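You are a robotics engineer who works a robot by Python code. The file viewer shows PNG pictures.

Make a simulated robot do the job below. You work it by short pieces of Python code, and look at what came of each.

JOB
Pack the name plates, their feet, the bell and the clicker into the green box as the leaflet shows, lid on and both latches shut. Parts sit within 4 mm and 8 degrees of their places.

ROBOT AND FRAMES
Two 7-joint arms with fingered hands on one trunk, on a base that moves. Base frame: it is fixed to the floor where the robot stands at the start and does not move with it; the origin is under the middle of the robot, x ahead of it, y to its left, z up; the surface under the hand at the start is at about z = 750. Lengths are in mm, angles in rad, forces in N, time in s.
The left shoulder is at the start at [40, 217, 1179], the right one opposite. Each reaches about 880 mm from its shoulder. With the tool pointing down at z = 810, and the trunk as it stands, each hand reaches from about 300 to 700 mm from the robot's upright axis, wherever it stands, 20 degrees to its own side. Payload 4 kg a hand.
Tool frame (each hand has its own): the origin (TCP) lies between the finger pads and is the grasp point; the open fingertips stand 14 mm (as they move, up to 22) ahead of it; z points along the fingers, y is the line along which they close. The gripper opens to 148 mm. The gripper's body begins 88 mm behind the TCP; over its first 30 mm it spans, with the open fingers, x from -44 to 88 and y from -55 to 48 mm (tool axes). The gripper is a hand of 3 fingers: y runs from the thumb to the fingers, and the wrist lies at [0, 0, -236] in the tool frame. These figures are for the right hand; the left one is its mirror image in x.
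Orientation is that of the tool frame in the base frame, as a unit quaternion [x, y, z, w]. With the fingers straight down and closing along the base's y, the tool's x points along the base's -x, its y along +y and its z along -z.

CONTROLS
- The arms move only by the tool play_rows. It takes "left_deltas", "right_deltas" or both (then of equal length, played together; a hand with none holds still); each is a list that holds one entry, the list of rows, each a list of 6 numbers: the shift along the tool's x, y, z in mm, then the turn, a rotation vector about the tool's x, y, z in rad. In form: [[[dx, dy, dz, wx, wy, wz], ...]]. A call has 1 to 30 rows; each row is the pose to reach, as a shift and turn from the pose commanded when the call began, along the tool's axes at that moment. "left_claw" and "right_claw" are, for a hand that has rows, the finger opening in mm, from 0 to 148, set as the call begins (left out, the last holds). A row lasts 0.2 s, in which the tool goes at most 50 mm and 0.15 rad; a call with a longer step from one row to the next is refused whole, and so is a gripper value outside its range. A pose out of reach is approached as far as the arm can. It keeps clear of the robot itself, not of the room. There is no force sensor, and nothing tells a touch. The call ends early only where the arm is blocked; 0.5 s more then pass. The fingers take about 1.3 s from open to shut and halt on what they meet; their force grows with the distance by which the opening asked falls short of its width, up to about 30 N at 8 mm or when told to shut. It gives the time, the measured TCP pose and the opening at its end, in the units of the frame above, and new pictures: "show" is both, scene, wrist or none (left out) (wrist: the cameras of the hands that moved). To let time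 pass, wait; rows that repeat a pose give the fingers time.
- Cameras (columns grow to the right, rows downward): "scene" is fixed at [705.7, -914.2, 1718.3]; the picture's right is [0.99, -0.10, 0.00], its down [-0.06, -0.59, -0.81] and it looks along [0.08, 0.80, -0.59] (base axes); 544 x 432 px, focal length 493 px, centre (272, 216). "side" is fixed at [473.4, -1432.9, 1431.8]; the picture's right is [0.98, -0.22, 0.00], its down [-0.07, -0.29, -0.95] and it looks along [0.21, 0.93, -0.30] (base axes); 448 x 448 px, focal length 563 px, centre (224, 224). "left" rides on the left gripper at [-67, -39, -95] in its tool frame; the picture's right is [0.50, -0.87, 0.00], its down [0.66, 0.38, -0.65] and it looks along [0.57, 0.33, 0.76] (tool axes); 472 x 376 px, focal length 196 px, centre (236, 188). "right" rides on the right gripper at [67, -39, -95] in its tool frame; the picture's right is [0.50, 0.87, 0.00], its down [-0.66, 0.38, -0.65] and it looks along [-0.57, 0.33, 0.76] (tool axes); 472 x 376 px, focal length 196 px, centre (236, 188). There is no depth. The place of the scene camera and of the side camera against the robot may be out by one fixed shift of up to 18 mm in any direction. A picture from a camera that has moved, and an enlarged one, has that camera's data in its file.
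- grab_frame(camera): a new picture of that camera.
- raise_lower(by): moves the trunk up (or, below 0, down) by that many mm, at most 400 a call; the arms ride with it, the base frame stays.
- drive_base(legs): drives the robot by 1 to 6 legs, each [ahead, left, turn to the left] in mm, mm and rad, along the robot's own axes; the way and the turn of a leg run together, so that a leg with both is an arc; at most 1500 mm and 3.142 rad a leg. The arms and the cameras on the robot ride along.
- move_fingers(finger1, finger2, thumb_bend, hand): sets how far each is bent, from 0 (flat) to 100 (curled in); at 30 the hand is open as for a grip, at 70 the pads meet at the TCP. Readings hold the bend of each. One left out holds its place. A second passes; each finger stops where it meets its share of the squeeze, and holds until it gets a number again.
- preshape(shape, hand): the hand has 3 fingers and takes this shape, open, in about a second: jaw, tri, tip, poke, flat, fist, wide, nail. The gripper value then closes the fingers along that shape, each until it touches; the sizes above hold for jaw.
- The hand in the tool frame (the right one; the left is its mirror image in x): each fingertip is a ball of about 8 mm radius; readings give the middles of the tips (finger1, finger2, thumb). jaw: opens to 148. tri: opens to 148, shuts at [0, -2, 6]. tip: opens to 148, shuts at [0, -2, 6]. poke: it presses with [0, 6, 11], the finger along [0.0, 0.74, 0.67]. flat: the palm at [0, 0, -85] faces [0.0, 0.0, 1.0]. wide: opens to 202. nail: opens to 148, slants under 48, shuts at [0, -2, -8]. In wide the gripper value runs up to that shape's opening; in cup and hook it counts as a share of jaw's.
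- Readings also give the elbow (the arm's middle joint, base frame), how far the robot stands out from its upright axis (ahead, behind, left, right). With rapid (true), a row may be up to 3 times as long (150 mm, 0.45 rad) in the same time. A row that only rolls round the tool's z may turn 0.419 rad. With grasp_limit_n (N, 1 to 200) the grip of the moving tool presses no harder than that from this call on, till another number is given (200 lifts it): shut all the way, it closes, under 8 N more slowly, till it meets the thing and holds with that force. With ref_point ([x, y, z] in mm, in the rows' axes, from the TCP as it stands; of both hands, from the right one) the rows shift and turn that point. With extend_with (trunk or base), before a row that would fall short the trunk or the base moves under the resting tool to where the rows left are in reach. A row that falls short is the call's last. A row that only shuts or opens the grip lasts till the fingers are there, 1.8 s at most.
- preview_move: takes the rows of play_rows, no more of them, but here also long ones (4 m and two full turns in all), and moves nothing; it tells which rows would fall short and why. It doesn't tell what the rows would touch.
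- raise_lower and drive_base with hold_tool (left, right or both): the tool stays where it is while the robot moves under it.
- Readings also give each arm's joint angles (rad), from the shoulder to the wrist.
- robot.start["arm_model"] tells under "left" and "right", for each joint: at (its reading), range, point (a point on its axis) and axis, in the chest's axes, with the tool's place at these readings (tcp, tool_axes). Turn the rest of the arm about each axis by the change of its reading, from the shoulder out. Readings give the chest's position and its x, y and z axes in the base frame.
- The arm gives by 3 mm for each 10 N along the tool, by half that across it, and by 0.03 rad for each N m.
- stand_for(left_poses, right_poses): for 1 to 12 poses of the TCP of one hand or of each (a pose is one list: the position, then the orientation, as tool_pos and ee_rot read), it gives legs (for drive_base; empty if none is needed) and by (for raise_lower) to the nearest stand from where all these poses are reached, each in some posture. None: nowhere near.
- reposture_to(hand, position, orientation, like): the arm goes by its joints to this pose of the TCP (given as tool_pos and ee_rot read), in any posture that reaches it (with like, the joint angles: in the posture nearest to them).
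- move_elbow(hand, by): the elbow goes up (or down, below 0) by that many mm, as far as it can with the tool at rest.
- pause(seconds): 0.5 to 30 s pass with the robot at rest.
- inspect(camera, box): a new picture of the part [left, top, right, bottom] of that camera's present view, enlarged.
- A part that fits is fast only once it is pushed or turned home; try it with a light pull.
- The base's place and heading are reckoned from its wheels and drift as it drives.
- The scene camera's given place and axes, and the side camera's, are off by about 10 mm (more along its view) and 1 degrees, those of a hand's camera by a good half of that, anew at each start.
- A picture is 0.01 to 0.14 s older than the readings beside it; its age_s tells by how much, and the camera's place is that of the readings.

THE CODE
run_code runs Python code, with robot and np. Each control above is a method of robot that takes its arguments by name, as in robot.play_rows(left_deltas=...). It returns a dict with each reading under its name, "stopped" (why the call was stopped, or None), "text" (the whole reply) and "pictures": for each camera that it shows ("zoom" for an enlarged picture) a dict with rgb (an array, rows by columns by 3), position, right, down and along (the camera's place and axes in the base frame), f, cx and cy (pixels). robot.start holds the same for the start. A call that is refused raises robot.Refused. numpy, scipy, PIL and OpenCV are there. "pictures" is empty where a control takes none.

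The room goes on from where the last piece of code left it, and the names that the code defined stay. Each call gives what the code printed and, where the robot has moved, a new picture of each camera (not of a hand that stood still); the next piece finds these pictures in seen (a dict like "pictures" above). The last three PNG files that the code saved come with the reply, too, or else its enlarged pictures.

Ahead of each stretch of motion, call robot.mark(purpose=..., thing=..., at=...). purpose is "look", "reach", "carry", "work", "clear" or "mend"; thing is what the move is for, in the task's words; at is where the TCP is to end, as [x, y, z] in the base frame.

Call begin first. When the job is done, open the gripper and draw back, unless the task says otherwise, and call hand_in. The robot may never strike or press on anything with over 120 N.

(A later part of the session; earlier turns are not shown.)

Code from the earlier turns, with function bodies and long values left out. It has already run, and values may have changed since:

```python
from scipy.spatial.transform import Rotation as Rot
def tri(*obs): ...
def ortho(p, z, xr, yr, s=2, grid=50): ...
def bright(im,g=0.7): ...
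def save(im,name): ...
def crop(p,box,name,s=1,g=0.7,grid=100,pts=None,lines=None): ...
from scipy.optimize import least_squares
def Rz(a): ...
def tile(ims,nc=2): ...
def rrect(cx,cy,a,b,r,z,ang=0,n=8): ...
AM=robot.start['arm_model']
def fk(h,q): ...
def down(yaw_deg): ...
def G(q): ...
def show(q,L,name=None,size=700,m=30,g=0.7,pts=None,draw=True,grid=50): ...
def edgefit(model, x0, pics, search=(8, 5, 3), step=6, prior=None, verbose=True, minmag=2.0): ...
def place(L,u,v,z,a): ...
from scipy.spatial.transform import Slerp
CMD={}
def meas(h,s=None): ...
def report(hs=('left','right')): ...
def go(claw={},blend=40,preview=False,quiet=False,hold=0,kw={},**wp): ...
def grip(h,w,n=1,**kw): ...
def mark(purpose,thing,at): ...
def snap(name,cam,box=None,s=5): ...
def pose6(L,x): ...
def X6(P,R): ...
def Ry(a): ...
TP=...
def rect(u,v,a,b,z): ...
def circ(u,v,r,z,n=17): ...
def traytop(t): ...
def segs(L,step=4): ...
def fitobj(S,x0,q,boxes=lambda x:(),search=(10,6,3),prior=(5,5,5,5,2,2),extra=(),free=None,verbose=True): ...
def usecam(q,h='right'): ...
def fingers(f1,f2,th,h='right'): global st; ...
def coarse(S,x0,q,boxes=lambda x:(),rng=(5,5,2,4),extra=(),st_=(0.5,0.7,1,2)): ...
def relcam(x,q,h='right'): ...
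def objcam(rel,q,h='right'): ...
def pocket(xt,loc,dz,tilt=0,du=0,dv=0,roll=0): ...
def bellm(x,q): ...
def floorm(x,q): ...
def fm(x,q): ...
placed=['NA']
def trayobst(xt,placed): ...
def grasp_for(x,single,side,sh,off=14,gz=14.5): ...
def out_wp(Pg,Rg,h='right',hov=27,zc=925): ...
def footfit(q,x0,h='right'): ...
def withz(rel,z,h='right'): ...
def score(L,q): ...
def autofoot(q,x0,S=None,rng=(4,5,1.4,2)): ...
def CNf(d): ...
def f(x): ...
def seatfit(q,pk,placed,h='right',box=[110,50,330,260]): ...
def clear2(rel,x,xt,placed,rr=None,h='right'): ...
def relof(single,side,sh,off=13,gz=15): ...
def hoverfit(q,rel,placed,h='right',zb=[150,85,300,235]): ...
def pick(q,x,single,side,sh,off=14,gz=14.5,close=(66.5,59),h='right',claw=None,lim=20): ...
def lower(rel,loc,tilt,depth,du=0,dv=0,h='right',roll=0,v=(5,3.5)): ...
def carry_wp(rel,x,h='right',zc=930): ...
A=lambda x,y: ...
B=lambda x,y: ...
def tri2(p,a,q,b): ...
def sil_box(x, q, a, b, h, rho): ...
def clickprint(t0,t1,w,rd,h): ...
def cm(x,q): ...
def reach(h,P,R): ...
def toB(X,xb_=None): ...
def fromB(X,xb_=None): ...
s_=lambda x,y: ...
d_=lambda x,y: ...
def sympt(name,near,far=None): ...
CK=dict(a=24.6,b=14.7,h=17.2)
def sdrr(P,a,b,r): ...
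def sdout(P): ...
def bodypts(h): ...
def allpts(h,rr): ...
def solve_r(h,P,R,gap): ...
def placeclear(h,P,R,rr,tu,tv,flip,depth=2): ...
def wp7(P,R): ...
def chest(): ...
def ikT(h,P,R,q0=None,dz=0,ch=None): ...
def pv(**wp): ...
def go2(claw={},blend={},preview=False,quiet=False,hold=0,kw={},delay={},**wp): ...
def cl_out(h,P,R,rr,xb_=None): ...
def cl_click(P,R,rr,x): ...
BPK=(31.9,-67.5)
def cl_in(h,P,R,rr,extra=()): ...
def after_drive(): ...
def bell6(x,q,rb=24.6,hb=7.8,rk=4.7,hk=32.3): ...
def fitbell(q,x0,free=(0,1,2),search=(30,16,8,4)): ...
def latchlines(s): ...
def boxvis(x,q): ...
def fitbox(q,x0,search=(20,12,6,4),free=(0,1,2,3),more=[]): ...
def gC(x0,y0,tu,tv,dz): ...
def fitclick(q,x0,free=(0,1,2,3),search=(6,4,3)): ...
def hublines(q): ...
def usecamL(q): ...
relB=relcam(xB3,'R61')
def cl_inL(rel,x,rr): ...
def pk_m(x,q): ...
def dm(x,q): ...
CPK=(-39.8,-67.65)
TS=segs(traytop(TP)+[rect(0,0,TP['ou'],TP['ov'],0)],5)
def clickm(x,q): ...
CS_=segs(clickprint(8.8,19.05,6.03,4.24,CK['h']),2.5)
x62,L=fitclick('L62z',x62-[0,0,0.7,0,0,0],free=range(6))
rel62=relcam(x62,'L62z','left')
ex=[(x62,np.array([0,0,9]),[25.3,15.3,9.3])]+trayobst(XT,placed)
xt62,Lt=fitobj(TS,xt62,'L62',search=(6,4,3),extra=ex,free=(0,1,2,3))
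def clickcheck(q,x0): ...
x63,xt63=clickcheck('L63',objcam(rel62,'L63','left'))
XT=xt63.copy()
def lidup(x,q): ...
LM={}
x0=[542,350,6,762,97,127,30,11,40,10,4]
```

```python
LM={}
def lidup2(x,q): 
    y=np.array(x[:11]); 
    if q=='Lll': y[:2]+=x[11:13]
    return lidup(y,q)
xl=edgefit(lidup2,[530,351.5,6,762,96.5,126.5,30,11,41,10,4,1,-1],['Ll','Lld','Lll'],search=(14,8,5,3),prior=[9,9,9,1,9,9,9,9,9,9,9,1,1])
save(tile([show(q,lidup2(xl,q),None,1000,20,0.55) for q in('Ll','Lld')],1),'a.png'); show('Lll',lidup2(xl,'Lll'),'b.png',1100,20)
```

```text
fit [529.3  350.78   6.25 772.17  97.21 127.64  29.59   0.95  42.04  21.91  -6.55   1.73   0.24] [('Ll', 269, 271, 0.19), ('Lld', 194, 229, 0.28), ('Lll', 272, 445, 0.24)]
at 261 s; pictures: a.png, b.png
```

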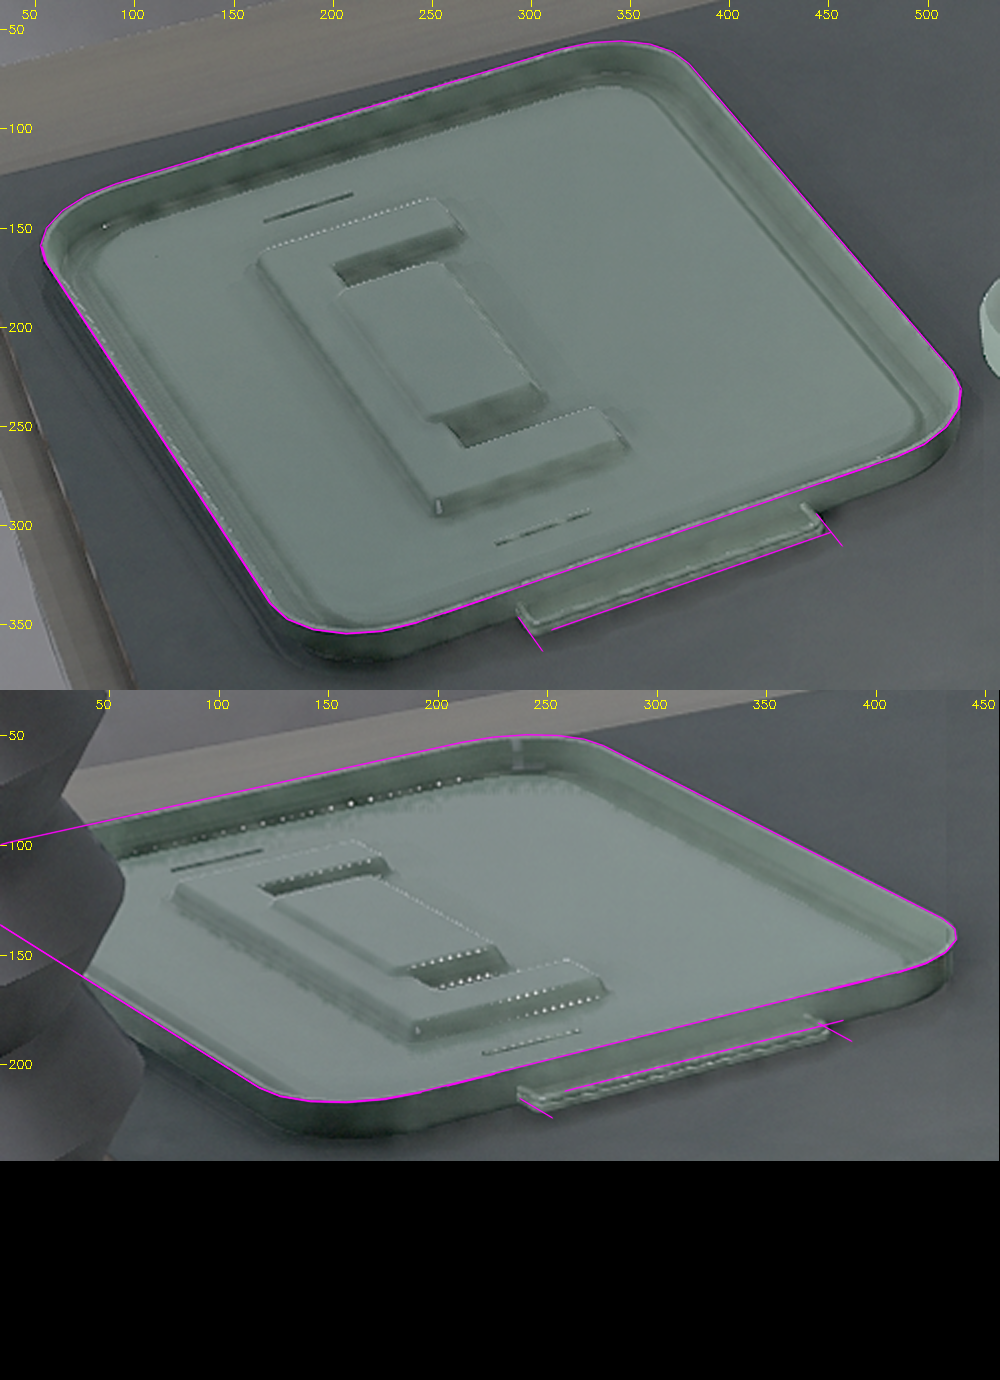

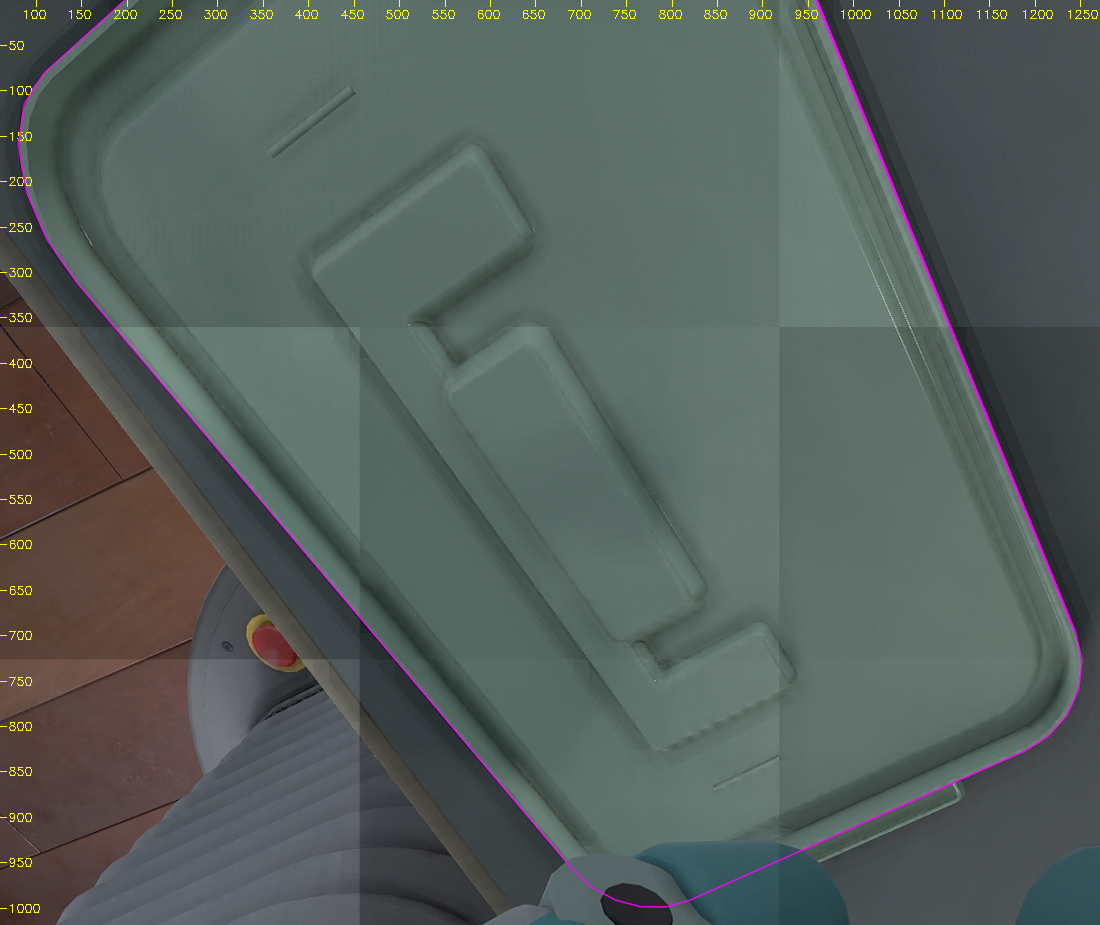

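```python
XL=np.array([529.3,350.8,6.25])
pS,pD,pL=G('Ll'),G('Lld'),G('Lll'); pL=dict(pL); pL['position']=pL['position']-[1.73,0.24,0]
def t3(name,s,d=None,l=None):
    ob=[(pS,s[0]/2.4,s[1]/2.4)]
    if d: ob.append((pD,d[0]/2.8,(d[1]-965)/2.8))
    if l: ob.append((pL,*l))
    X,e=tri(*ob); print(name,toB(X,XL).round(1),e)
t3('slit near end',(675,743),(617,1512),(846,868))
t3('slit far end',(792,703),(742,1481),(919,833))
t3('U corner top',(606,689),(533,1473),(786,818))
t3('U leg top',(797,577),(724,1391),(893,697))
t3('tab far corner top',(1073,713),(1058,1480),(1117,878))
t3('tab far corner bottom',(1072,727),(1058,1493))
t3('tab near corner top',(722,842),(688,1574))
t3('tab near corner bottom',(724,853),(690,1585))
# table and mat front edges
for nm,z,pts in[('mat',762,[(95,760),(270,1010)])]: pass
snap('Se','scene',[55,160,150,330],4)
o=ortho(G('Se'),762,(370,450),(100,560),s=3,grid=20); o2=ortho(G('Se'),753.5,(370,450),(100,560),s=3,grid=20)
o3=ortho(G('L31'),762,(370,450),(100,560),s=3,grid=20); o4=ortho(G('L31'),753.5,(370,450),(100,560),s=3,grid=20)
save(bright(np.vstack([o,o2,o3,o4]),0.6),'a.png')
```

```text
slit near end [-35.9 -95.6 766.3] [0.2, 0.3, 0.2]
slit far end [ -8.7 -95.6 766.3] [0.1, 0.5, 0.4]
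U corner top [-42.1 -71.9 769.4] [0.6, 0.2, 0.6]
U leg top [  8.3 -55.  770.6] [0.3, 0.2, 0.4]
tab far corner top [  40.6 -136.6  767.1] [1.2, 1.0, 1.3]
tab far corner bottom [  41.5 -134.7  762.7] [0.3, 0.3]
tab near corner top [ -40.3 -136.3  766. ] [0.0, 0.0]
tab near corner bottom [ -40.9 -138.   764.3] [0.0, 0.0]
at 261 s; pictures: a.png
```

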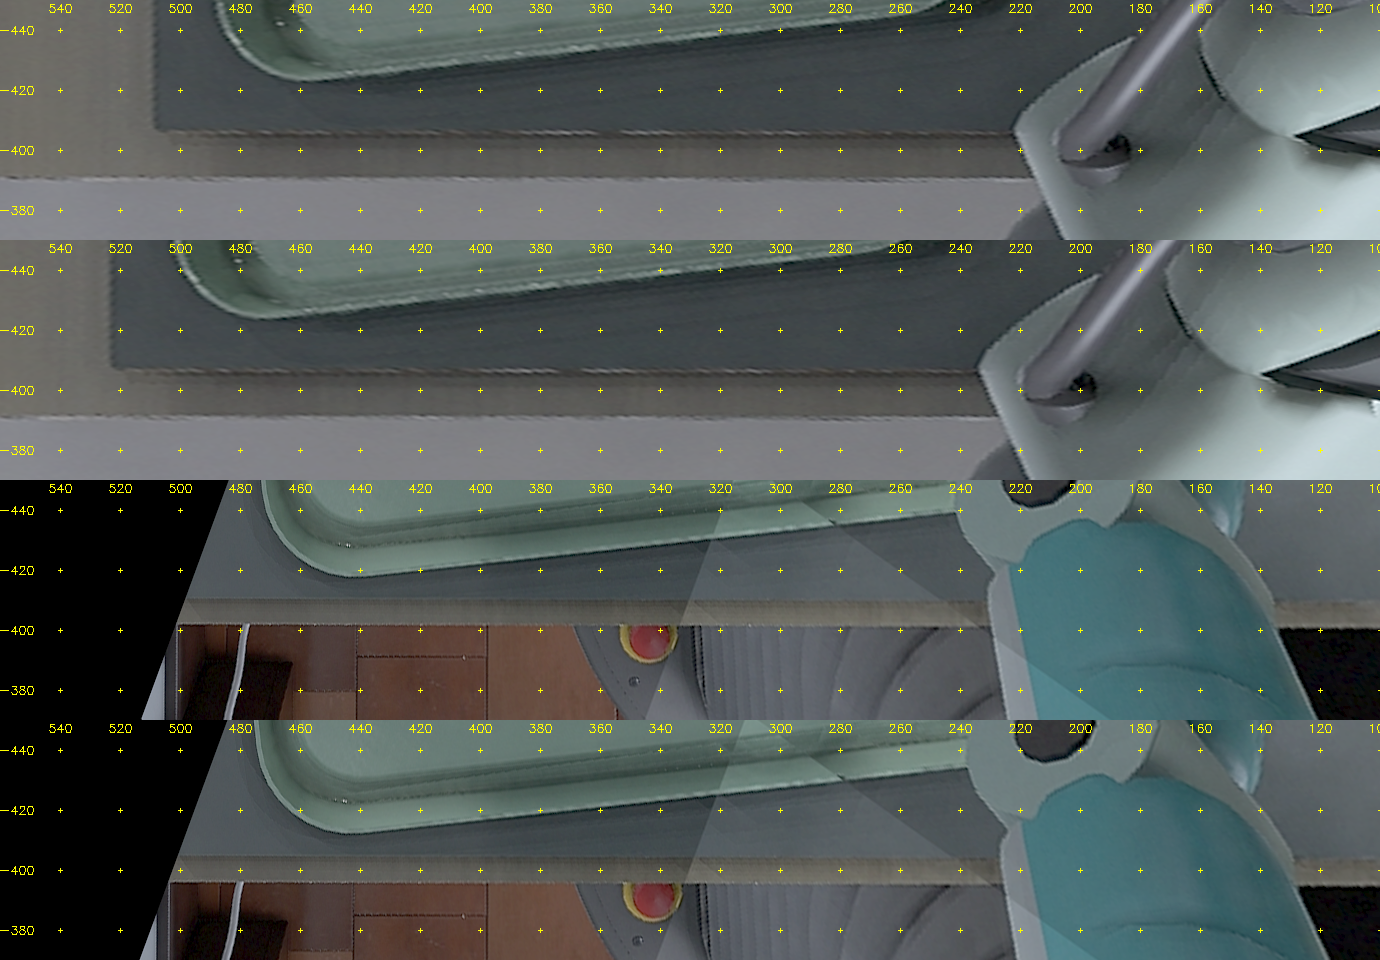

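```python
def horiz(az,pitch,roll):
    # tool z at azimuth az, pitched down by pitch; roll 0 = thumb on top
    return Rz(np.radians(az))@Ry(pitch-90)@down(180)@Rz(np.radians(roll))
print(horiz(0,0,0).round(2), horiz(0,90,0).round(2))
def track(h,base,wps,q0,zc=1155,n=6,verbose=True):
    bu,bv,hd=base; Rb=Rz(np.radians(hd)); ch=(np.array([bu,bv,zc])+Rb@[6,0,0],Rb); q=np.array(q0); worst=0
    for (n0,P0,R0),(n1,P1,R1) in zip(wps[:-1],wps[1:]):
        sl=Slerp([0,1],Rot.from_matrix([R0,R1]))
        for t in np.linspace(0,1,n+1)[1:]:
            q,e,J=ikT(h,np.array(P0)*(1-t)+np.array(P1)*t,sl(t).as_matrix(),q,ch=ch); worst=max(worst,e)
        col=min(np.hypot(*(J[3]*(1-s)+J[5]*s-[bu,bv,0])[:2]) for s in np.linspace(0,1,6))
        if verbose: print(f' {n1:8s} err {e:5.1f} q',q.round(2),'elbow',J[3].round(),'wrist',J[5].round(),'col %.0f'%col)
    return worst
for base in[(20,0,0),(20,-50,0)]:
  for sg in(1,-1):
    print(base,sg)
    wps=[('a',[555,415,880],down(183)),('hover',[430,340,810],horiz(6,90,0)),('drag',[340,330,780],horiz(6,80,0)),('pinch',[374,334,766],horiz(6,0,0)),('lift',[380,310,900],horiz(6,0,sg*20)),('mid',[430,200,980],horiz(8,0,sg*100)),('hov',[590,15,950],horiz(10,-10,sg*180)),('set',[612,16,886],horiz(10,0,sg*180))]
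    track('left',base,wps,[1.4,0.9,-1.4,1.7,-2.4,2.1,0.1])
```

```text
[[-0. -0.  1.]
 [-1.  0.  0.]
 [-0. -1. -0.]] [[-0. -1.  0.]
 [-1.  0.  0.]
 [ 0.  0. -1.]]
(20, 0, 0) 1
 hover    err   0.0 q [ 1.2  1.1 -1.5  2.  -2.3  1.7  0.5] elbow [ 233.  533. 1092.] wrist [ 430.  340. 1046.] col 530
 drag     err   0.0 q [ 1.   1.3 -1.6  2.4 -2.7  1.5  0.9] elbow [ 169.  560. 1092.] wrist [ 299.  326. 1012.] col 429
 pinch    err   0.0 q [-0.4 -0.3  0.7  2.  -1.6  0.8 -1.9] elbow [-55. 117. 823.] wrist [140. 309. 766.] col 139
 lift     err   0.0 q [-0.4 -0.4  0.7  2.5 -2.3  0.8 -1.6] elbow [-56. 106. 826.] wrist [146. 285. 900.] col 130
 mid      err  46.1 q [-0.4 -0.4  0.1  2.5 -2.8  0.5 -2.6] elbow [-38.  84. 829.] wrist [205. 181. 925.] col 102
 hov      err 183.0 q [ 0.3 -0.4 -0.   1.  -2.8 -1.1 -3. ] elbow [180.  79. 838.] wrist [428.   7. 731.] col 179
 set      err 170.4 q [ 0.7 -0.4  0.4  0.1 -2.8 -1.6 -3. ] elbow [300.  91. 908.] wrist [453. -18. 701.] col 295
(20, 0, 0) -1
 hover    err   0.0 q [ 1.2  1.1 -1.5  2.  -2.3  1.7  0.5] elbow [ 233.  533. 1092.] wrist [ 430.  340. 1046.] col 530
 drag     err   0.0 q [ 1.   1.3 -1.6  2.4 -2.7  1.5  0.9] elbow [ 169.  560. 1092.] wrist [ 299.  326. 1012.] col 429
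 pinch    err   0.0 q [-0.4 -0.3  0.7  2.  -1.6  0.8 -1.9] elbow [-55. 117. 823.] wrist [140. 309. 766.] col 139
 lift     err   0.0 q [-0.4 -0.4  0.7  2.5 -2.3  0.8 -0.8] elbow [-55. 105. 826.] wrist [146. 285. 900.] col 129
 mid      err  46.1 q [-0.4 -0.4  0.1  2.5 -2.8  0.5  0.9] elbow [-38.  84. 829.] wrist [206. 181. 925.] col 102
 hov      err   0.0 q [ 0.1 -0.4 -0.4  1.8 -1.4 -0.6  1.2] elbow [112.  69. 824.] wrist [361. -25. 909.] col 115
 set      err   0.0 q [ 0.1 -0.4 -0.4  1.7 -1.2 -0.7  1.1] elbow [124.  70. 826.] wrist [380. -25. 886.] col 125
(20, -50, 0) 1
 hover    err   0.0 q [ 1.2  1.2 -1.4  1.9 -2.3  1.7  0.3] elbow [ 206.  498. 1102.] wrist [ 430.  340. 1046.] col 555
 drag     err   0.0 q [ 1.   1.4 -1.6  2.3 -2.6  1.4  0.8] elbow [ 130.  523. 1115.] wrist [ 299.  326. 1012.] col 468
 pinch    err   0.0 q [-0.4 -0.1  0.7  1.9 -1.5  0.7 -1.9] elbow [-69. 130. 815.] wrist [140. 309. 766.] col 201
 lift     err   0.0 q [-0.5 -0.1  0.7  2.4 -2.2  0.7 -1.3] elbow [-77. 137. 818.] wrist [146. 285. 900.] col 211
 mid      err  43.7 q [-0.3 -0.4  0.3  2.5 -2.8  0.7 -2.6] elbow [ -3.  38. 819.] wrist [218. 166. 931.] col 91
 hov      err 176.1 q [ 0.1 -0.2 -0.1  1.3 -2.8 -0.7 -3. ] elbow [141. 103. 804.] wrist [411.  53. 755.] col 195
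 set      err 175.7 q [ 0.2 -0.1 -0.1  1.2 -2.8 -0.6 -3. ] elbow [150. 121. 804.] wrist [416.  69. 735.] col 215
(20, -50, 0) -1
 hover    err   0.0 q [ 1.2  1.2 -1.4  1.9 -2.3  1.7  0.3] elbow [ 206.  498. 1102.] wrist [ 430.  340. 1046.] col 555
 drag     err   0.0 q [ 1.   1.4 -1.6  2.3 -2.6  1.4  0.8] elbow [ 130.  523. 1115.] wrist [ 299.  326. 1012.] col 468
 pinch    err   0.0 q [-0.4 -0.1  0.7  1.9 -1.5  0.7 -1.9] elbow [-69. 130. 815.] wrist [140. 309. 766.] col 201
 lift     err   0.0 q [-0.5 -0.1  0.7  2.4 -2.2  0.7 -0.6] elbow [-76. 137. 818.] wrist [146. 285. 900.] col 210
 mid      err  43.8 q [-0.3 -0.4  0.3  2.5 -2.8  0.7  0.9] elbow [ -3.  38. 819.] wrist [218. 165. 931.] col 91
 hov      err   0.0 q [ 0.  -0.4 -0.3  1.9 -1.2 -0.5  1. ] elbow [101.  23. 821.] wrist [361. -25. 909.] col 108
 set      err   0.0 q [ 0.1 -0.4 -0.2  1.8 -1.  -0.5  0.9] elbow [112.  24. 822.] wrist [380. -25. 886.] col 119
at 261 s; pictures: none, as the robot has not moved
```

```python
def ik2(h,P,R,q0,ch,pref):
    c,Rb=ch; lo,hi=np.array(AM[h]['range']).T; Pl=Rb.T@(np.array(P)-c); Rl=Rb.T@R; sg=1 if h=='left' else -1
    def f(q):
        p,r,J=fk(h,q); s,e,w=J[1],J[3],J[5]; a=(w-s)/np.linalg.norm(w-s); d=e-s; d-=a*(d@a); d/=np.linalg.norm(d)+1e-9
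        pr=np.array(pref)*[1,sg,1]; pr=pr-a*(pr@a); pr/=np.linalg.norm(pr)
        return np.r_[p-Pl,300*Rot.from_matrix(r@Rl.T).as_rotvec(),1.0*(d-pr),0.1*(q-q0)]
    s=least_squares(f,np.clip(q0,lo+.03,hi-.03),bounds=(lo+.02,hi-.02)); return s.x,np.linalg.norm(s.fun[:6]),fk(h,s.x)[2]@Rb.T+c
def track(h,base,wps,q0,zc=1155,n=5,pref=(0,1,-0.2),verbose=True):
    bu,bv,hd=base; Rb=Rz(np.radians(hd)); ch=(np.array([bu,bv,zc])+Rb@[6,0,0],Rb); q=np.array(q0)
    for (n0,P0,R0),(n1,P1,R1) in zip(wps[:-1],wps[1:]):
        sl=Slerp([0,1],Rot.from_matrix([R0,R1])); worst=0
        for t in np.linspace(0,1,n+1)[1:]:
            q,e,J=ik2(h,np.array(P0)*(1-t)+np.array(P1)*t,sl(t).as_matrix(),q,ch,pref); worst=max(worst,e)
        col=min(np.hypot(*(J[3]*(1-s)+J[5]*s-[bu,bv,0])[:2]) for s in np.linspace(0,1,6))
        print(f' {n1:6s} err {worst:5.1f} q',q.round(2),'elbow',J[3].round(),'col %.0f'%col)
for base,zc in[((20,-30,0),1155),((-30,-50,0),1155),((20,-30,0),1260)]:
    sg=-1; print(base,zc)
    wps=[('a',[555,415,880],down(183)),('hover',[430,340,810],horiz(6,90,0)),('drag',[340,330,780],horiz(6,80,0)),('pinch',[374,334,766],horiz(6,0,0)),('lift',[410,320,880],horiz(6,0,sg*20)),('mid',[490,220,960],horiz(8,0,sg*100)),('hov',[590,15,950],horiz(10,-10,sg*180)),('set',[612,16,886],horiz(10,0,sg*180))]
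    track('left',base,wps,[1.4,0.9,-1.4,1.7,-2.4,2.1,0.1],zc)
```

```text
(20, -30, 0) 1155
 hover  err   0.0 q [ 0.9  1.1 -1.1  2.  -2.5  1.9  0.2] elbow [ 207.  508. 1060.] col 542
 drag   err   0.0 q [ 0.3  1.3 -0.8  2.4 -2.7  1.6  0.6] elbow [ 120.  534. 1059.] col 452
 pinch  err  45.0 q [-0.   1.1 -1.3  1.9 -0.9 -1.7 -0.4] elbow [ 69. 496. 961.] col 360
 lift   err   0.0 q [ 0.2  1.2 -1.3  2.3 -0.7 -1.7 -0.3] elbow [  93.  524. 1018.] col 361
 mid    err   0.0 q [ 0.6  0.9 -1.3  2.5 -0.2 -1.9  0.7] elbow [201. 461. 959.] col 321
 hov    err   0.0 q [ 0.8  0.3 -1.4  1.8 -0.3 -2.   2.1] elbow [314. 250. 899.] col 337
 set    err   0.0 q [ 0.8  0.2 -1.4  1.7 -0.2 -1.9  2.2] elbow [313. 246. 897.] col 352
(-30, -50, 0) 1155
 hover  err   0.0 q [ 1.   1.1 -1.1  1.7 -2.4  1.9  0.1] elbow [ 186.  474. 1063.] col 563
 drag   err   0.0 q [ 0.5  1.3 -0.9  2.2 -2.6  1.6  0.5] elbow [  93.  509. 1056.] col 500
 pinch  err  41.1 q [ 0.1  1.1 -1.3  1.9 -0.9 -1.5 -0.4] elbow [ 37. 477. 965.] col 397
 lift   err   0.0 q [ 0.2  1.2 -1.2  2.2 -0.6 -1.5 -0.3] elbow [  55.  504. 1022.] col 402
 mid    err   0.0 q [ 0.7  1.  -1.3  2.4 -0.1 -1.7  0.7] elbow [162. 449. 980.] col 372
 hov    err   0.0 q [ 0.8  0.3 -1.4  1.7 -0.3 -1.9  2.1] elbow [281. 242. 920.] col 383
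 set    err   0.0 q [ 0.8  0.3 -1.4  1.6 -0.2 -1.8  2.2] elbow [280. 234. 917.] col 392
(20, -30, 0) 1260
 hover  err   0.0 q [ 0.8  1.1 -1.2  1.8 -2.5  1.6  0.3] elbow [ 210.  492. 1125.] col 538
 drag   err   0.0 q [ 0.4  1.2 -1.1  2.1 -2.8  1.3  0.8] elbow [ 134.  519. 1127.] col 452
 pinch  err  42.3 q [-0.5  0.1  0.2  1.5 -0.3  0.6 -3. ] elbow [-78. 237. 926.] col 284
 lift   err   0.0 q [-0.5  0.2  0.2  2.   0.4  0.1 -3. ] elbow [-96. 264. 939.] col 306
 mid    err   0.0 q [ 0.4  0.9 -1.4  2.2 -0.5 -1.8  0.9] elbow [ 176.  446. 1030.] col 321
 hov    err   0.0 q [ 0.6  0.2 -1.4  1.5 -0.5 -1.8  2.3] elbow [276. 234. 968.] col 326
 set    err   0.0 q [ 0.6  0.2 -1.4  1.4 -0.4 -1.7  2.3] elbow [279. 222. 969.] col 336
at 261 s; pictures: none, as the robot has not moved
```

```python
usecam('L64','left'); usecam('R62'); XT=np.array([722.6,33.3,841.5,-170.0,0,0])
P0,R0=CMD['left']; Rl=down(186.25); Ppush=fromB([131.4,0,777.5],XL)
wpL=[(P0+[0.5,-0.3,14],R0,12),(P0+[2,6,85],R0,36),([680,300,945],Rl,46),(Ppush+[0,0,75],Rl,46),(Ppush+[0,0,30],Rl,25)]
xh=pocket(XT,BPK,14,du=-2,dv=2); Rt=Rot.from_rotvec(np.radians(1.5)*np.array([np.cos(np.radians(235)),np.sin(np.radians(235)),0])).as_matrix()
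Rb_=Rt@down(145.5); P1=xh[:3]-Rb_@relB[0]; Pr,Rr=CMD['right']; ax=Rb_[:,2]/Rb_[2,2]
wpR=[([690,-345,935],Rr,36),(P1+[-3,3,0]+ax*(942-P1[2]),Rb_,40),(P1+ax*22,Rb_,22),(P1,Rb_,9)]
BL={'left':[6,28,50,20],'right':[50,26,8]}
_=go2(left=wpL,right=wpR,blend=BL,delay={'right':3},preview=True); print([(i,round(float(np.linalg.norm(a-b)))) for i,(a,b) in enumerate(zip(_['left'][0],_['right'][0]))])
```

```text
every row is in reach
left fingertips at the last pose, as now bent (base frame): [[459.0, 593.0, 798.0], [479.0, 551.0, 798.0], [506.0, 593.0, 800.0]]
right fingertips at the last pose, as now bent (base frame): [[699.0, 234.0, 871.0], [710.0, 282.0, 871.0], [747.0, 249.0, 872.0]]
[(0, 350), (1, 352), (2, 357), (3, 360), (4, 363), (5, 378), (6, 396), (7, 403), (8, 401), (9, 398), (10, 395), (11, 393), (12, 390), (13, 388), (14, 382), (15, 378), (16, 392), (17, 404), (18, 408), (19, 410), (20, 410)]
at 261 s; pictures: scene, side
```

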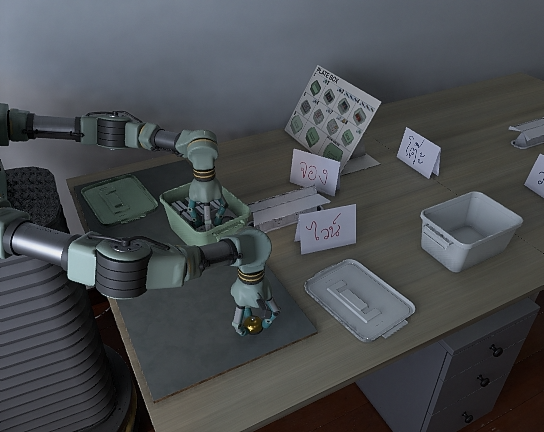

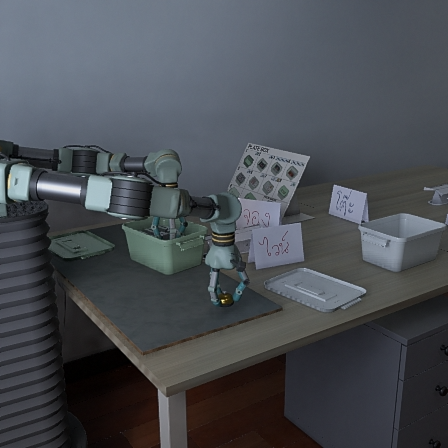

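```python
mark('carry','bell',wpR[-1][0])
r=go2(left=wpL,right=wpR,blend=BL,delay={'right':3})
report() if False else None
print(meas('right')[0],meas('left')[0])
```

```text
21 rows
left at [659.  361.9 807. ] yaw -173.5 z-axis [ 0.001 -0.004 -1.   ] off [-0.9 -3.2 -0.5] [-0.3 -0.   0.2] open 34.8 bend [58.0, 58.0, 59.0] 
   tips [[-25.9, 15.5, 6.7], [25.7, 14.7, 6.2], [0.2, -28.3, 6.2]] q [1.189, 0.901, -1.326, 1.63, -2.393, 1.84, 0.305] elbow [ 432.5  535.3 1065.6]
right at [761.  -26.7 875.3] yaw 145.6 z-axis [ 0.022 -0.012 -1.   ] off [-1.7 -0.9  1.2] [ 0.2 -0.1  0.1] open 44.5 bend [60.0, 60.0, 57.0] 
   tips [[23.6, 12.7, 5.3], [-23.1, 13.9, 5.2], [0.5, -30.1, 5.0]] q [1.581, 0.091, -1.766, 0.86, -1.977, 1.698, 0.78] elbow [ 519.9 -175.8 1151.3]
t 266.4 stopped None chest z 1152.8
[761.  -26.7 875.3] [659.  361.9 807. ]
at 266 s; pictures: scene, right, left, side
```

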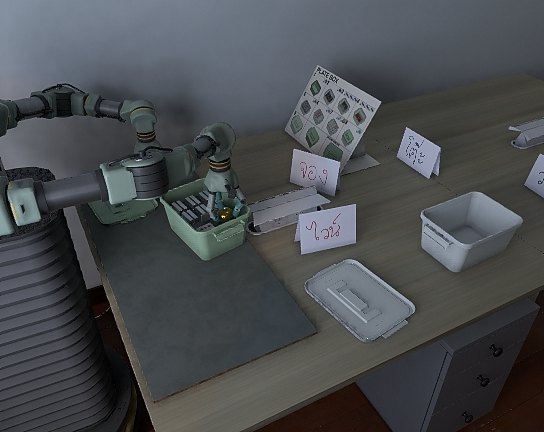

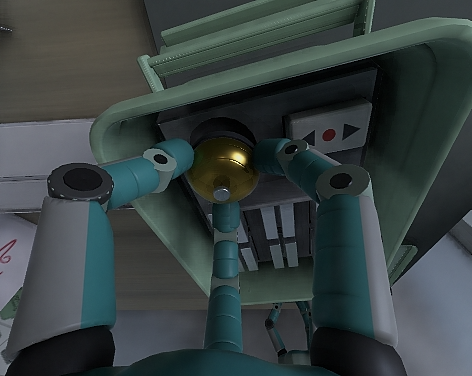

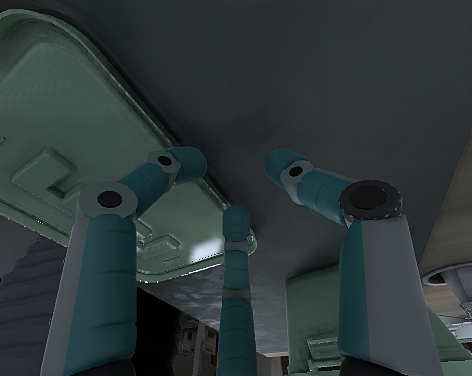

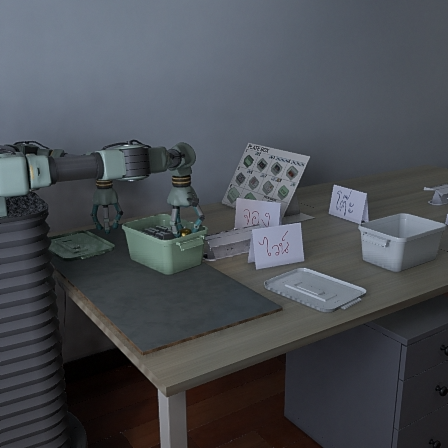

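```python
import inspect as _i
snap('bh1','right',[120,20,400,280],5)
P,R=meas('right'); xb0=X6(P+R@relB[0],R@relB[1]); print(xb0)
crop(G('bh1'),[0,0,1400,1300],'a.png',0.8,0.6)
```

```text
[761.8 -26.8 856.7   0.5  -1.4  -0.5]
at 266 s; pictures: a.png
```

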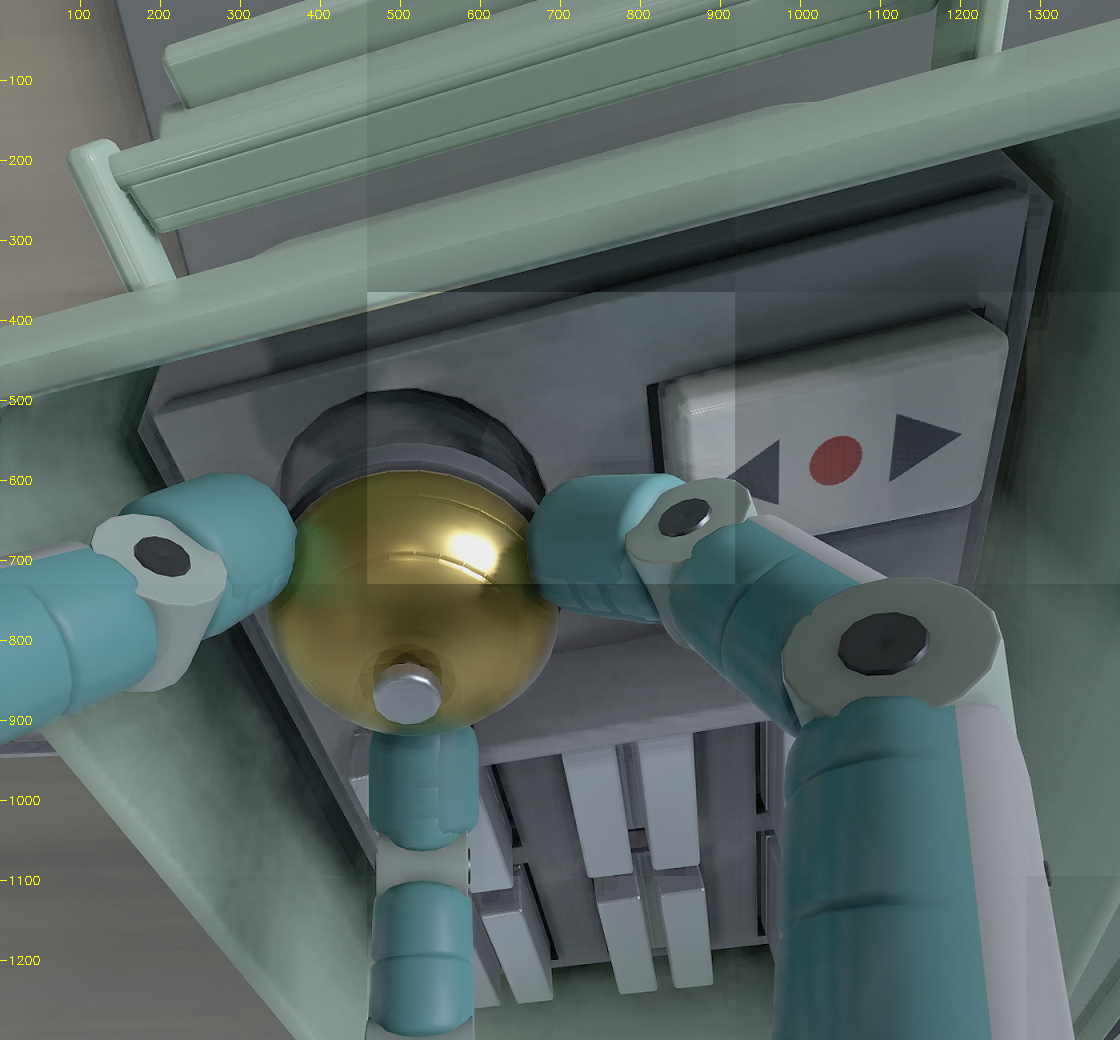

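```python
q='bh1'
xb0=objcam(relB,q) ; print(xb0)
xbl=fitbell(q,xb0,search=(16,8,4))
xt0=coarse(TS,XT,q); print(xt0)
xt,Lt=fitobj(TS,xt0,q,free=(0,1,2,3))
print(xt, pocket(xt,BPK,0))
pk=pocket(xt,BPK,0)
crop(G(q),[0,0,1400,1300],'a.png',0.8,0.6,lines=[(l,(0,255,0)) for l in bell6(xbl,q)]+list(Lt)+[(circ(pk[0],pk[1],26.2,pk[2],33),(255,255,0))])
```

```text
[761.6 -26.3 857.2   0.3  -1.3  -0.4]
fit [762.28 -26.71 856.89] [('bh1', 104, 119, 0.51)]
[ 720.6   32.5  842.5 -170.     0.     0. ]
fit [ 720.39   32.68  842.28 -170.  ] [('bh1', 657, 1003, 0.45)]
[ 720.4   32.7  842.3 -170.     0.     0. ] [763.5 -28.3 842.3  10.    0.    0. ]
at 266 s; pictures: a.png
```

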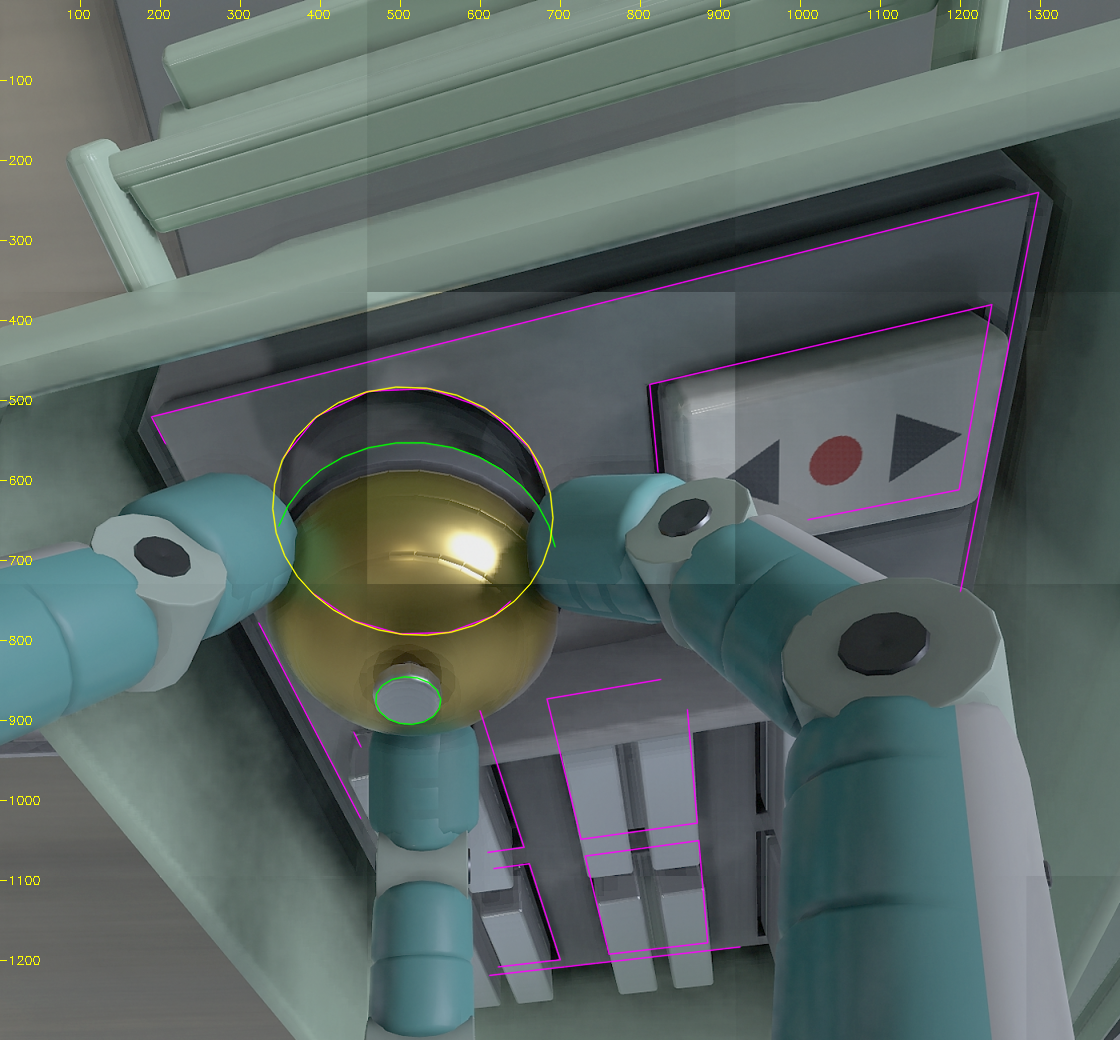

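```python
usecam(q,'right'); P0,R0=CMD['right']
d=pk[:3]-xbl[:3]; print(d)
P1=P0+[d[0],d[1],d[2]+5]; P2=P0+[d[0],d[1],d[2]-3.8]
XT_old=XT.copy(); XT=xt.copy()
print(cl_in('right',P2,R0,[30,30,30]),cl_in('right',P2,R0,[34,34,34]))
mark('carry','bell',P2)
go(right=[(P1,R0,5),(P2,R0,3.5)],blend=2)
```

```text
[  1.2  -1.5 -14.6]
{'wall': 5.7, 'tray': 0.3, 'handle': 1.7, 'feet': 3.0} {'wall': 4.0, 'tray': 0.3, 'handle': 1.9, 'feet': 0.8}
5 rows
right at [762.7 -25.6 858. ] yaw 145.6 z-axis [ 0.022 -0.01  -1.   ] off [0.6 2.1 0.6] [-0.  -0.   0.1] open 44.5 bend [60.0, 60.0, 57.0] 
   tips [[23.6, 12.7, 5.3], [-23.1, 13.9, 5.2], [0.5, -30.1, 5.0]] q [1.548, 0.084, -1.768, 0.838, -1.983, 1.67, 0.782] elbow [ 520.  -173.2 1138.4]
t 267.9 stopped None chest z 1152.8
at 268 s; pictures: scene, right, side
```

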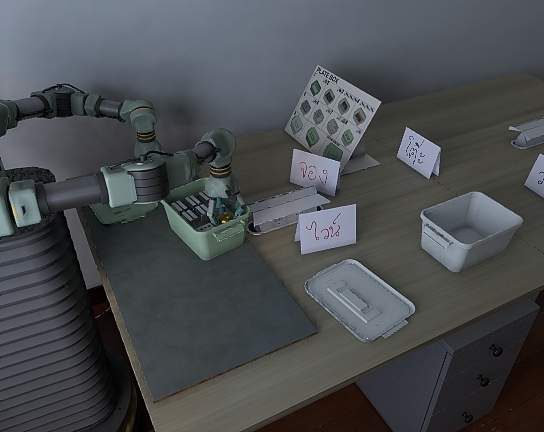

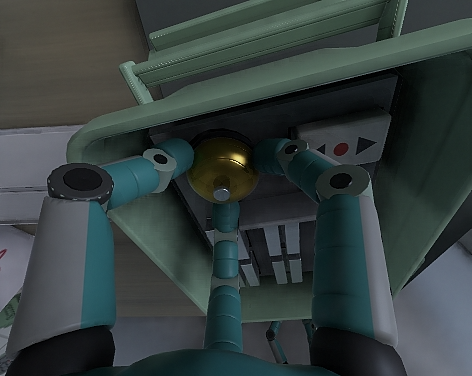

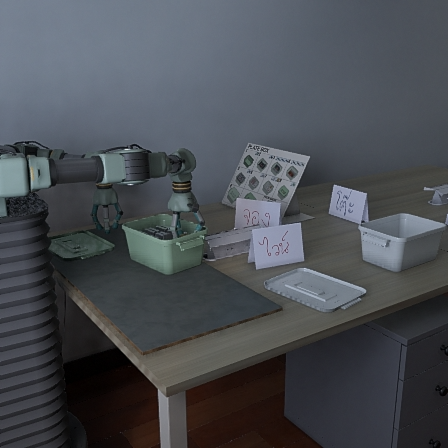

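```python
q='bh2'; snap(q,'right',[120,20,400,280],5)
xb0=objcam(relcam(xbl,'bh1'),q) ; print(xb0)
xbl2=fitbell(q,xb0,search=(10,6,4))
xt0=coarse(TS,XT,q,rng=(3,3,1.4,0)); print(xt0)
xt2,Lt=fitobj(TS,xt0,q,free=(0,1,2,3))
pk2=pocket(xt2,BPK,0); print(pk2, xbl2[:3]-pk2[:3])
crop(G(q),[0,200,1400,1100],'a.png',0.9,0.5,lines=[(l,(0,255,0)) for l in bell6(xbl2,q)]+list(Lt)+[(circ(pk2[0],pk2[1],26.2,pk2[2],33),(255,255,0))])
crop(G(q),[250,450,800,950],'b.png',1.8,0.45)
```

```text
[763.7 -28.  838.    0.5  -1.4  -0.6]
fit [763.68 -28.07 838.04] [('bh2', 102, 119, 0.58)]
[ 720.9   31.1  842.9 -170.     0.     0. ]
fit [ 720.61   30.93  842.59 -169.91] [('bh2', 626, 1065, 0.29)]
[763.8 -29.9 842.6  10.1   0.    0. ] [-0.2  1.9 -4.5]
at 268 s; pictures: a.png, b.png
```

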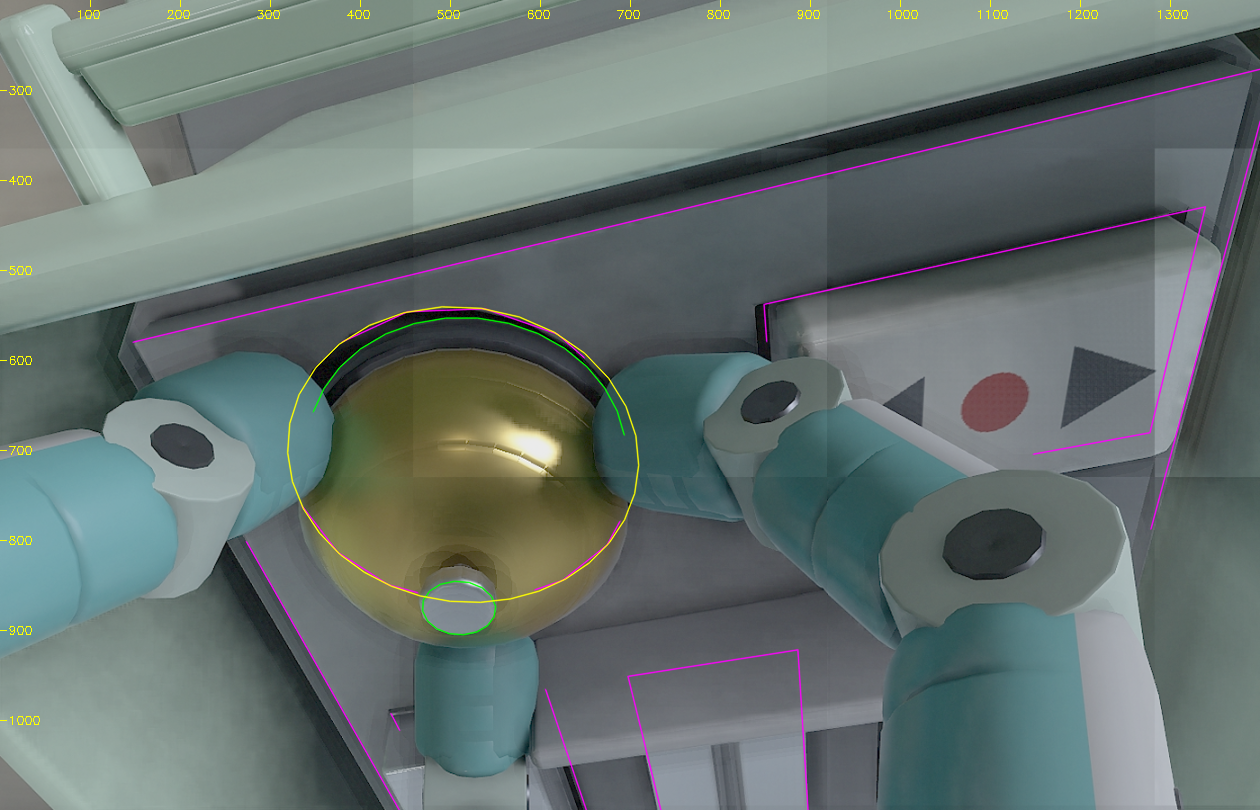

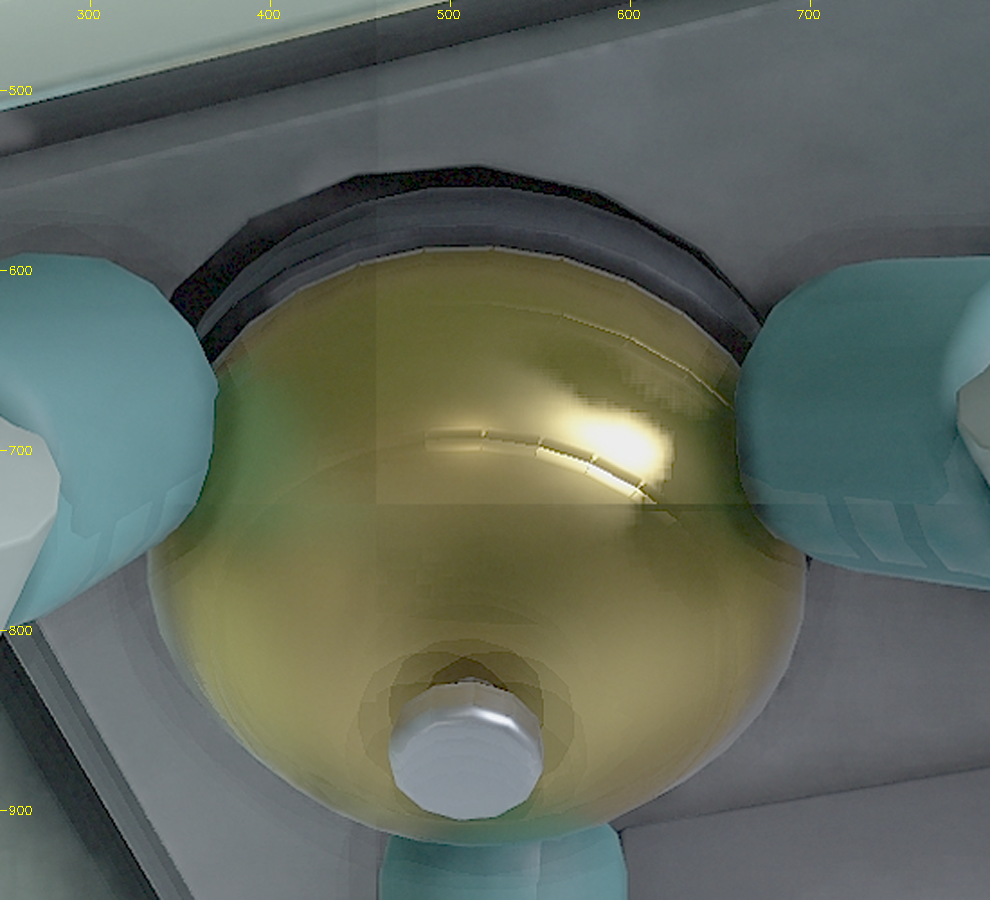

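```python
usecam('bh2','right'); P0,R0=CMD['right']
ax=-R0[:,2]
Ppark=np.array([730,-175,965.]); Rpark=down(110)
wp=[(P0+ax*25,R0,13),(P0+ax*85,R0,32),(Ppark,Rpark,42)]
for s in (0,10,20,30,50): print(cl_in('right',P0+ax*s,R0,[33,33,33]))
mark('clear','bell',Ppark)
grip('right',50)
go(right=wp,blend=25)
```

```text
{'wall': 4.7, 'tray': -0.2, 'handle': 1.9, 'feet': 0.8}
{'wall': 7.1, 'tray': 9.8, 'handle': 1.7, 'feet': 7.6}
{'wall': 9.2, 'tray': 19.8, 'handle': 1.8, 'feet': 14.4}
{'wall': 13.4, 'tray': 29.8, 'handle': 7.3, 'feet': 21.7}
{'wall': 24.5, 'tray': 49.8, 'handle': 25.3, 'feet': 39.2}
1 rows
right at [762.7 -25.5 858.1] yaw 145.6 z-axis [ 0.022 -0.012 -1.   ] off [0.5 1.9 1.2] [ 0.  0. -0.] open 48.1 bend [58.0, 59.0, 56.0] 
   tips [[25.8, 14.3, 4.6], [-25.7, 14.2, 4.7], [-0.7, -32.6, 6.2]] q [1.548, 0.084, -1.768, 0.838, -1.983, 1.669, 0.782] elbow [ 520.  -173.2 1138.4]
t 268.6 stopped None chest z 1152.9
11 rows
right at [ 727.6 -174.3  966.3] yaw 110.0 z-axis [ 0.     0.002 -1.   ] off [-2.4  0.7  1.3] [ 0.1 -0.  -0. ] open 51.0 bend [57.0, 57.0, 56.0] 
   tips [[27.6, 16.7, 4.9], [-29.2, 15.5, 6.1], [-0.7, -32.6, 6.2]] q [1.752, 0.468, -1.758, 1.166, -1.976, 1.861, 1.244] elbow [ 477.  -310.3 1206.1]
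t 272.1 stopped None chest z 1152.3
at 272 s; pictures: scene, right, side
```

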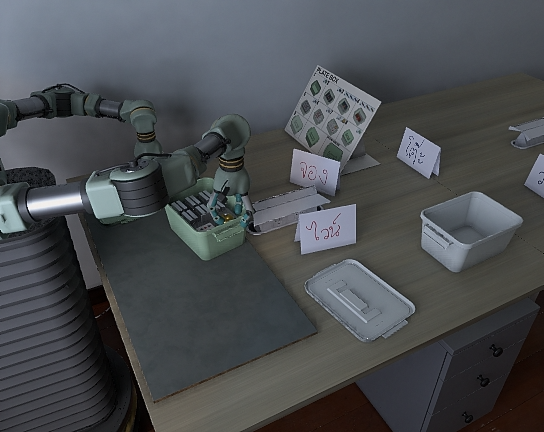

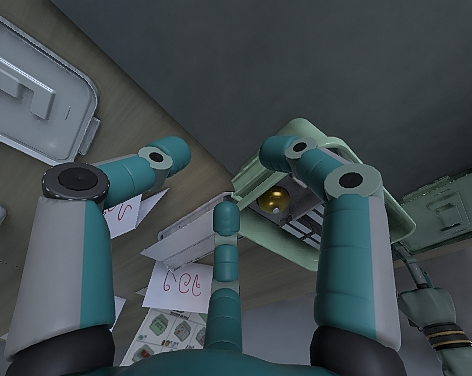

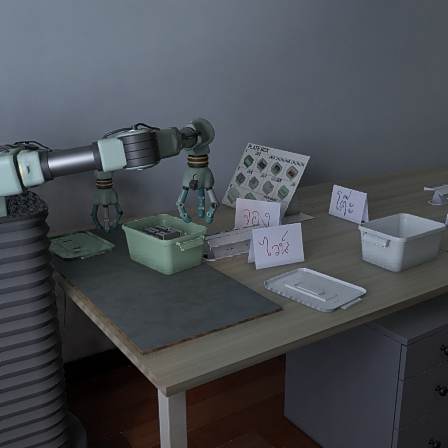

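```python
q='ba1'; snap(q,'right',[220,110,420,290],6)
xt0=coarse(TS,XT,q,rng=(5,5,3,2)); xt3,Lt=fitobj(TS,xt0,q,free=(0,1,2,3))
pk3=pocket(xt3,BPK,-7); 
a=crop(G(q),[0,0,1200,1080],None,0.8,0.55,lines=[(l,(0,255,0)) for l in bell6(pk3,q)]+list(Lt))
save(a,'a.png')
xk=edgefit(lambda y,k:pose6([circ(0,0,4.7,32.3,17)],np.r_[y,pk3[2:]]),pk3[:2],[q],search=(8,4)); print(xk-pk3[:2])
snap('sc1','scene',[150,165,260,270],6); crop(G('sc1'),[0,0,660,630],'b.png',1.4,0.6)
snap('lh1','left',None,3); 
print(XL)
```

```text
fit [ 718.47   35.92  845.72 -170.5 ] [('ba1', 177, 315, 1.26)]
fit [760.44 -26.57] [('ba1', 6, 16, 0.54)]
[-0.6 -1.2]
[529.3 350.8   6.2]
at 272 s; pictures: a.png, b.png
```

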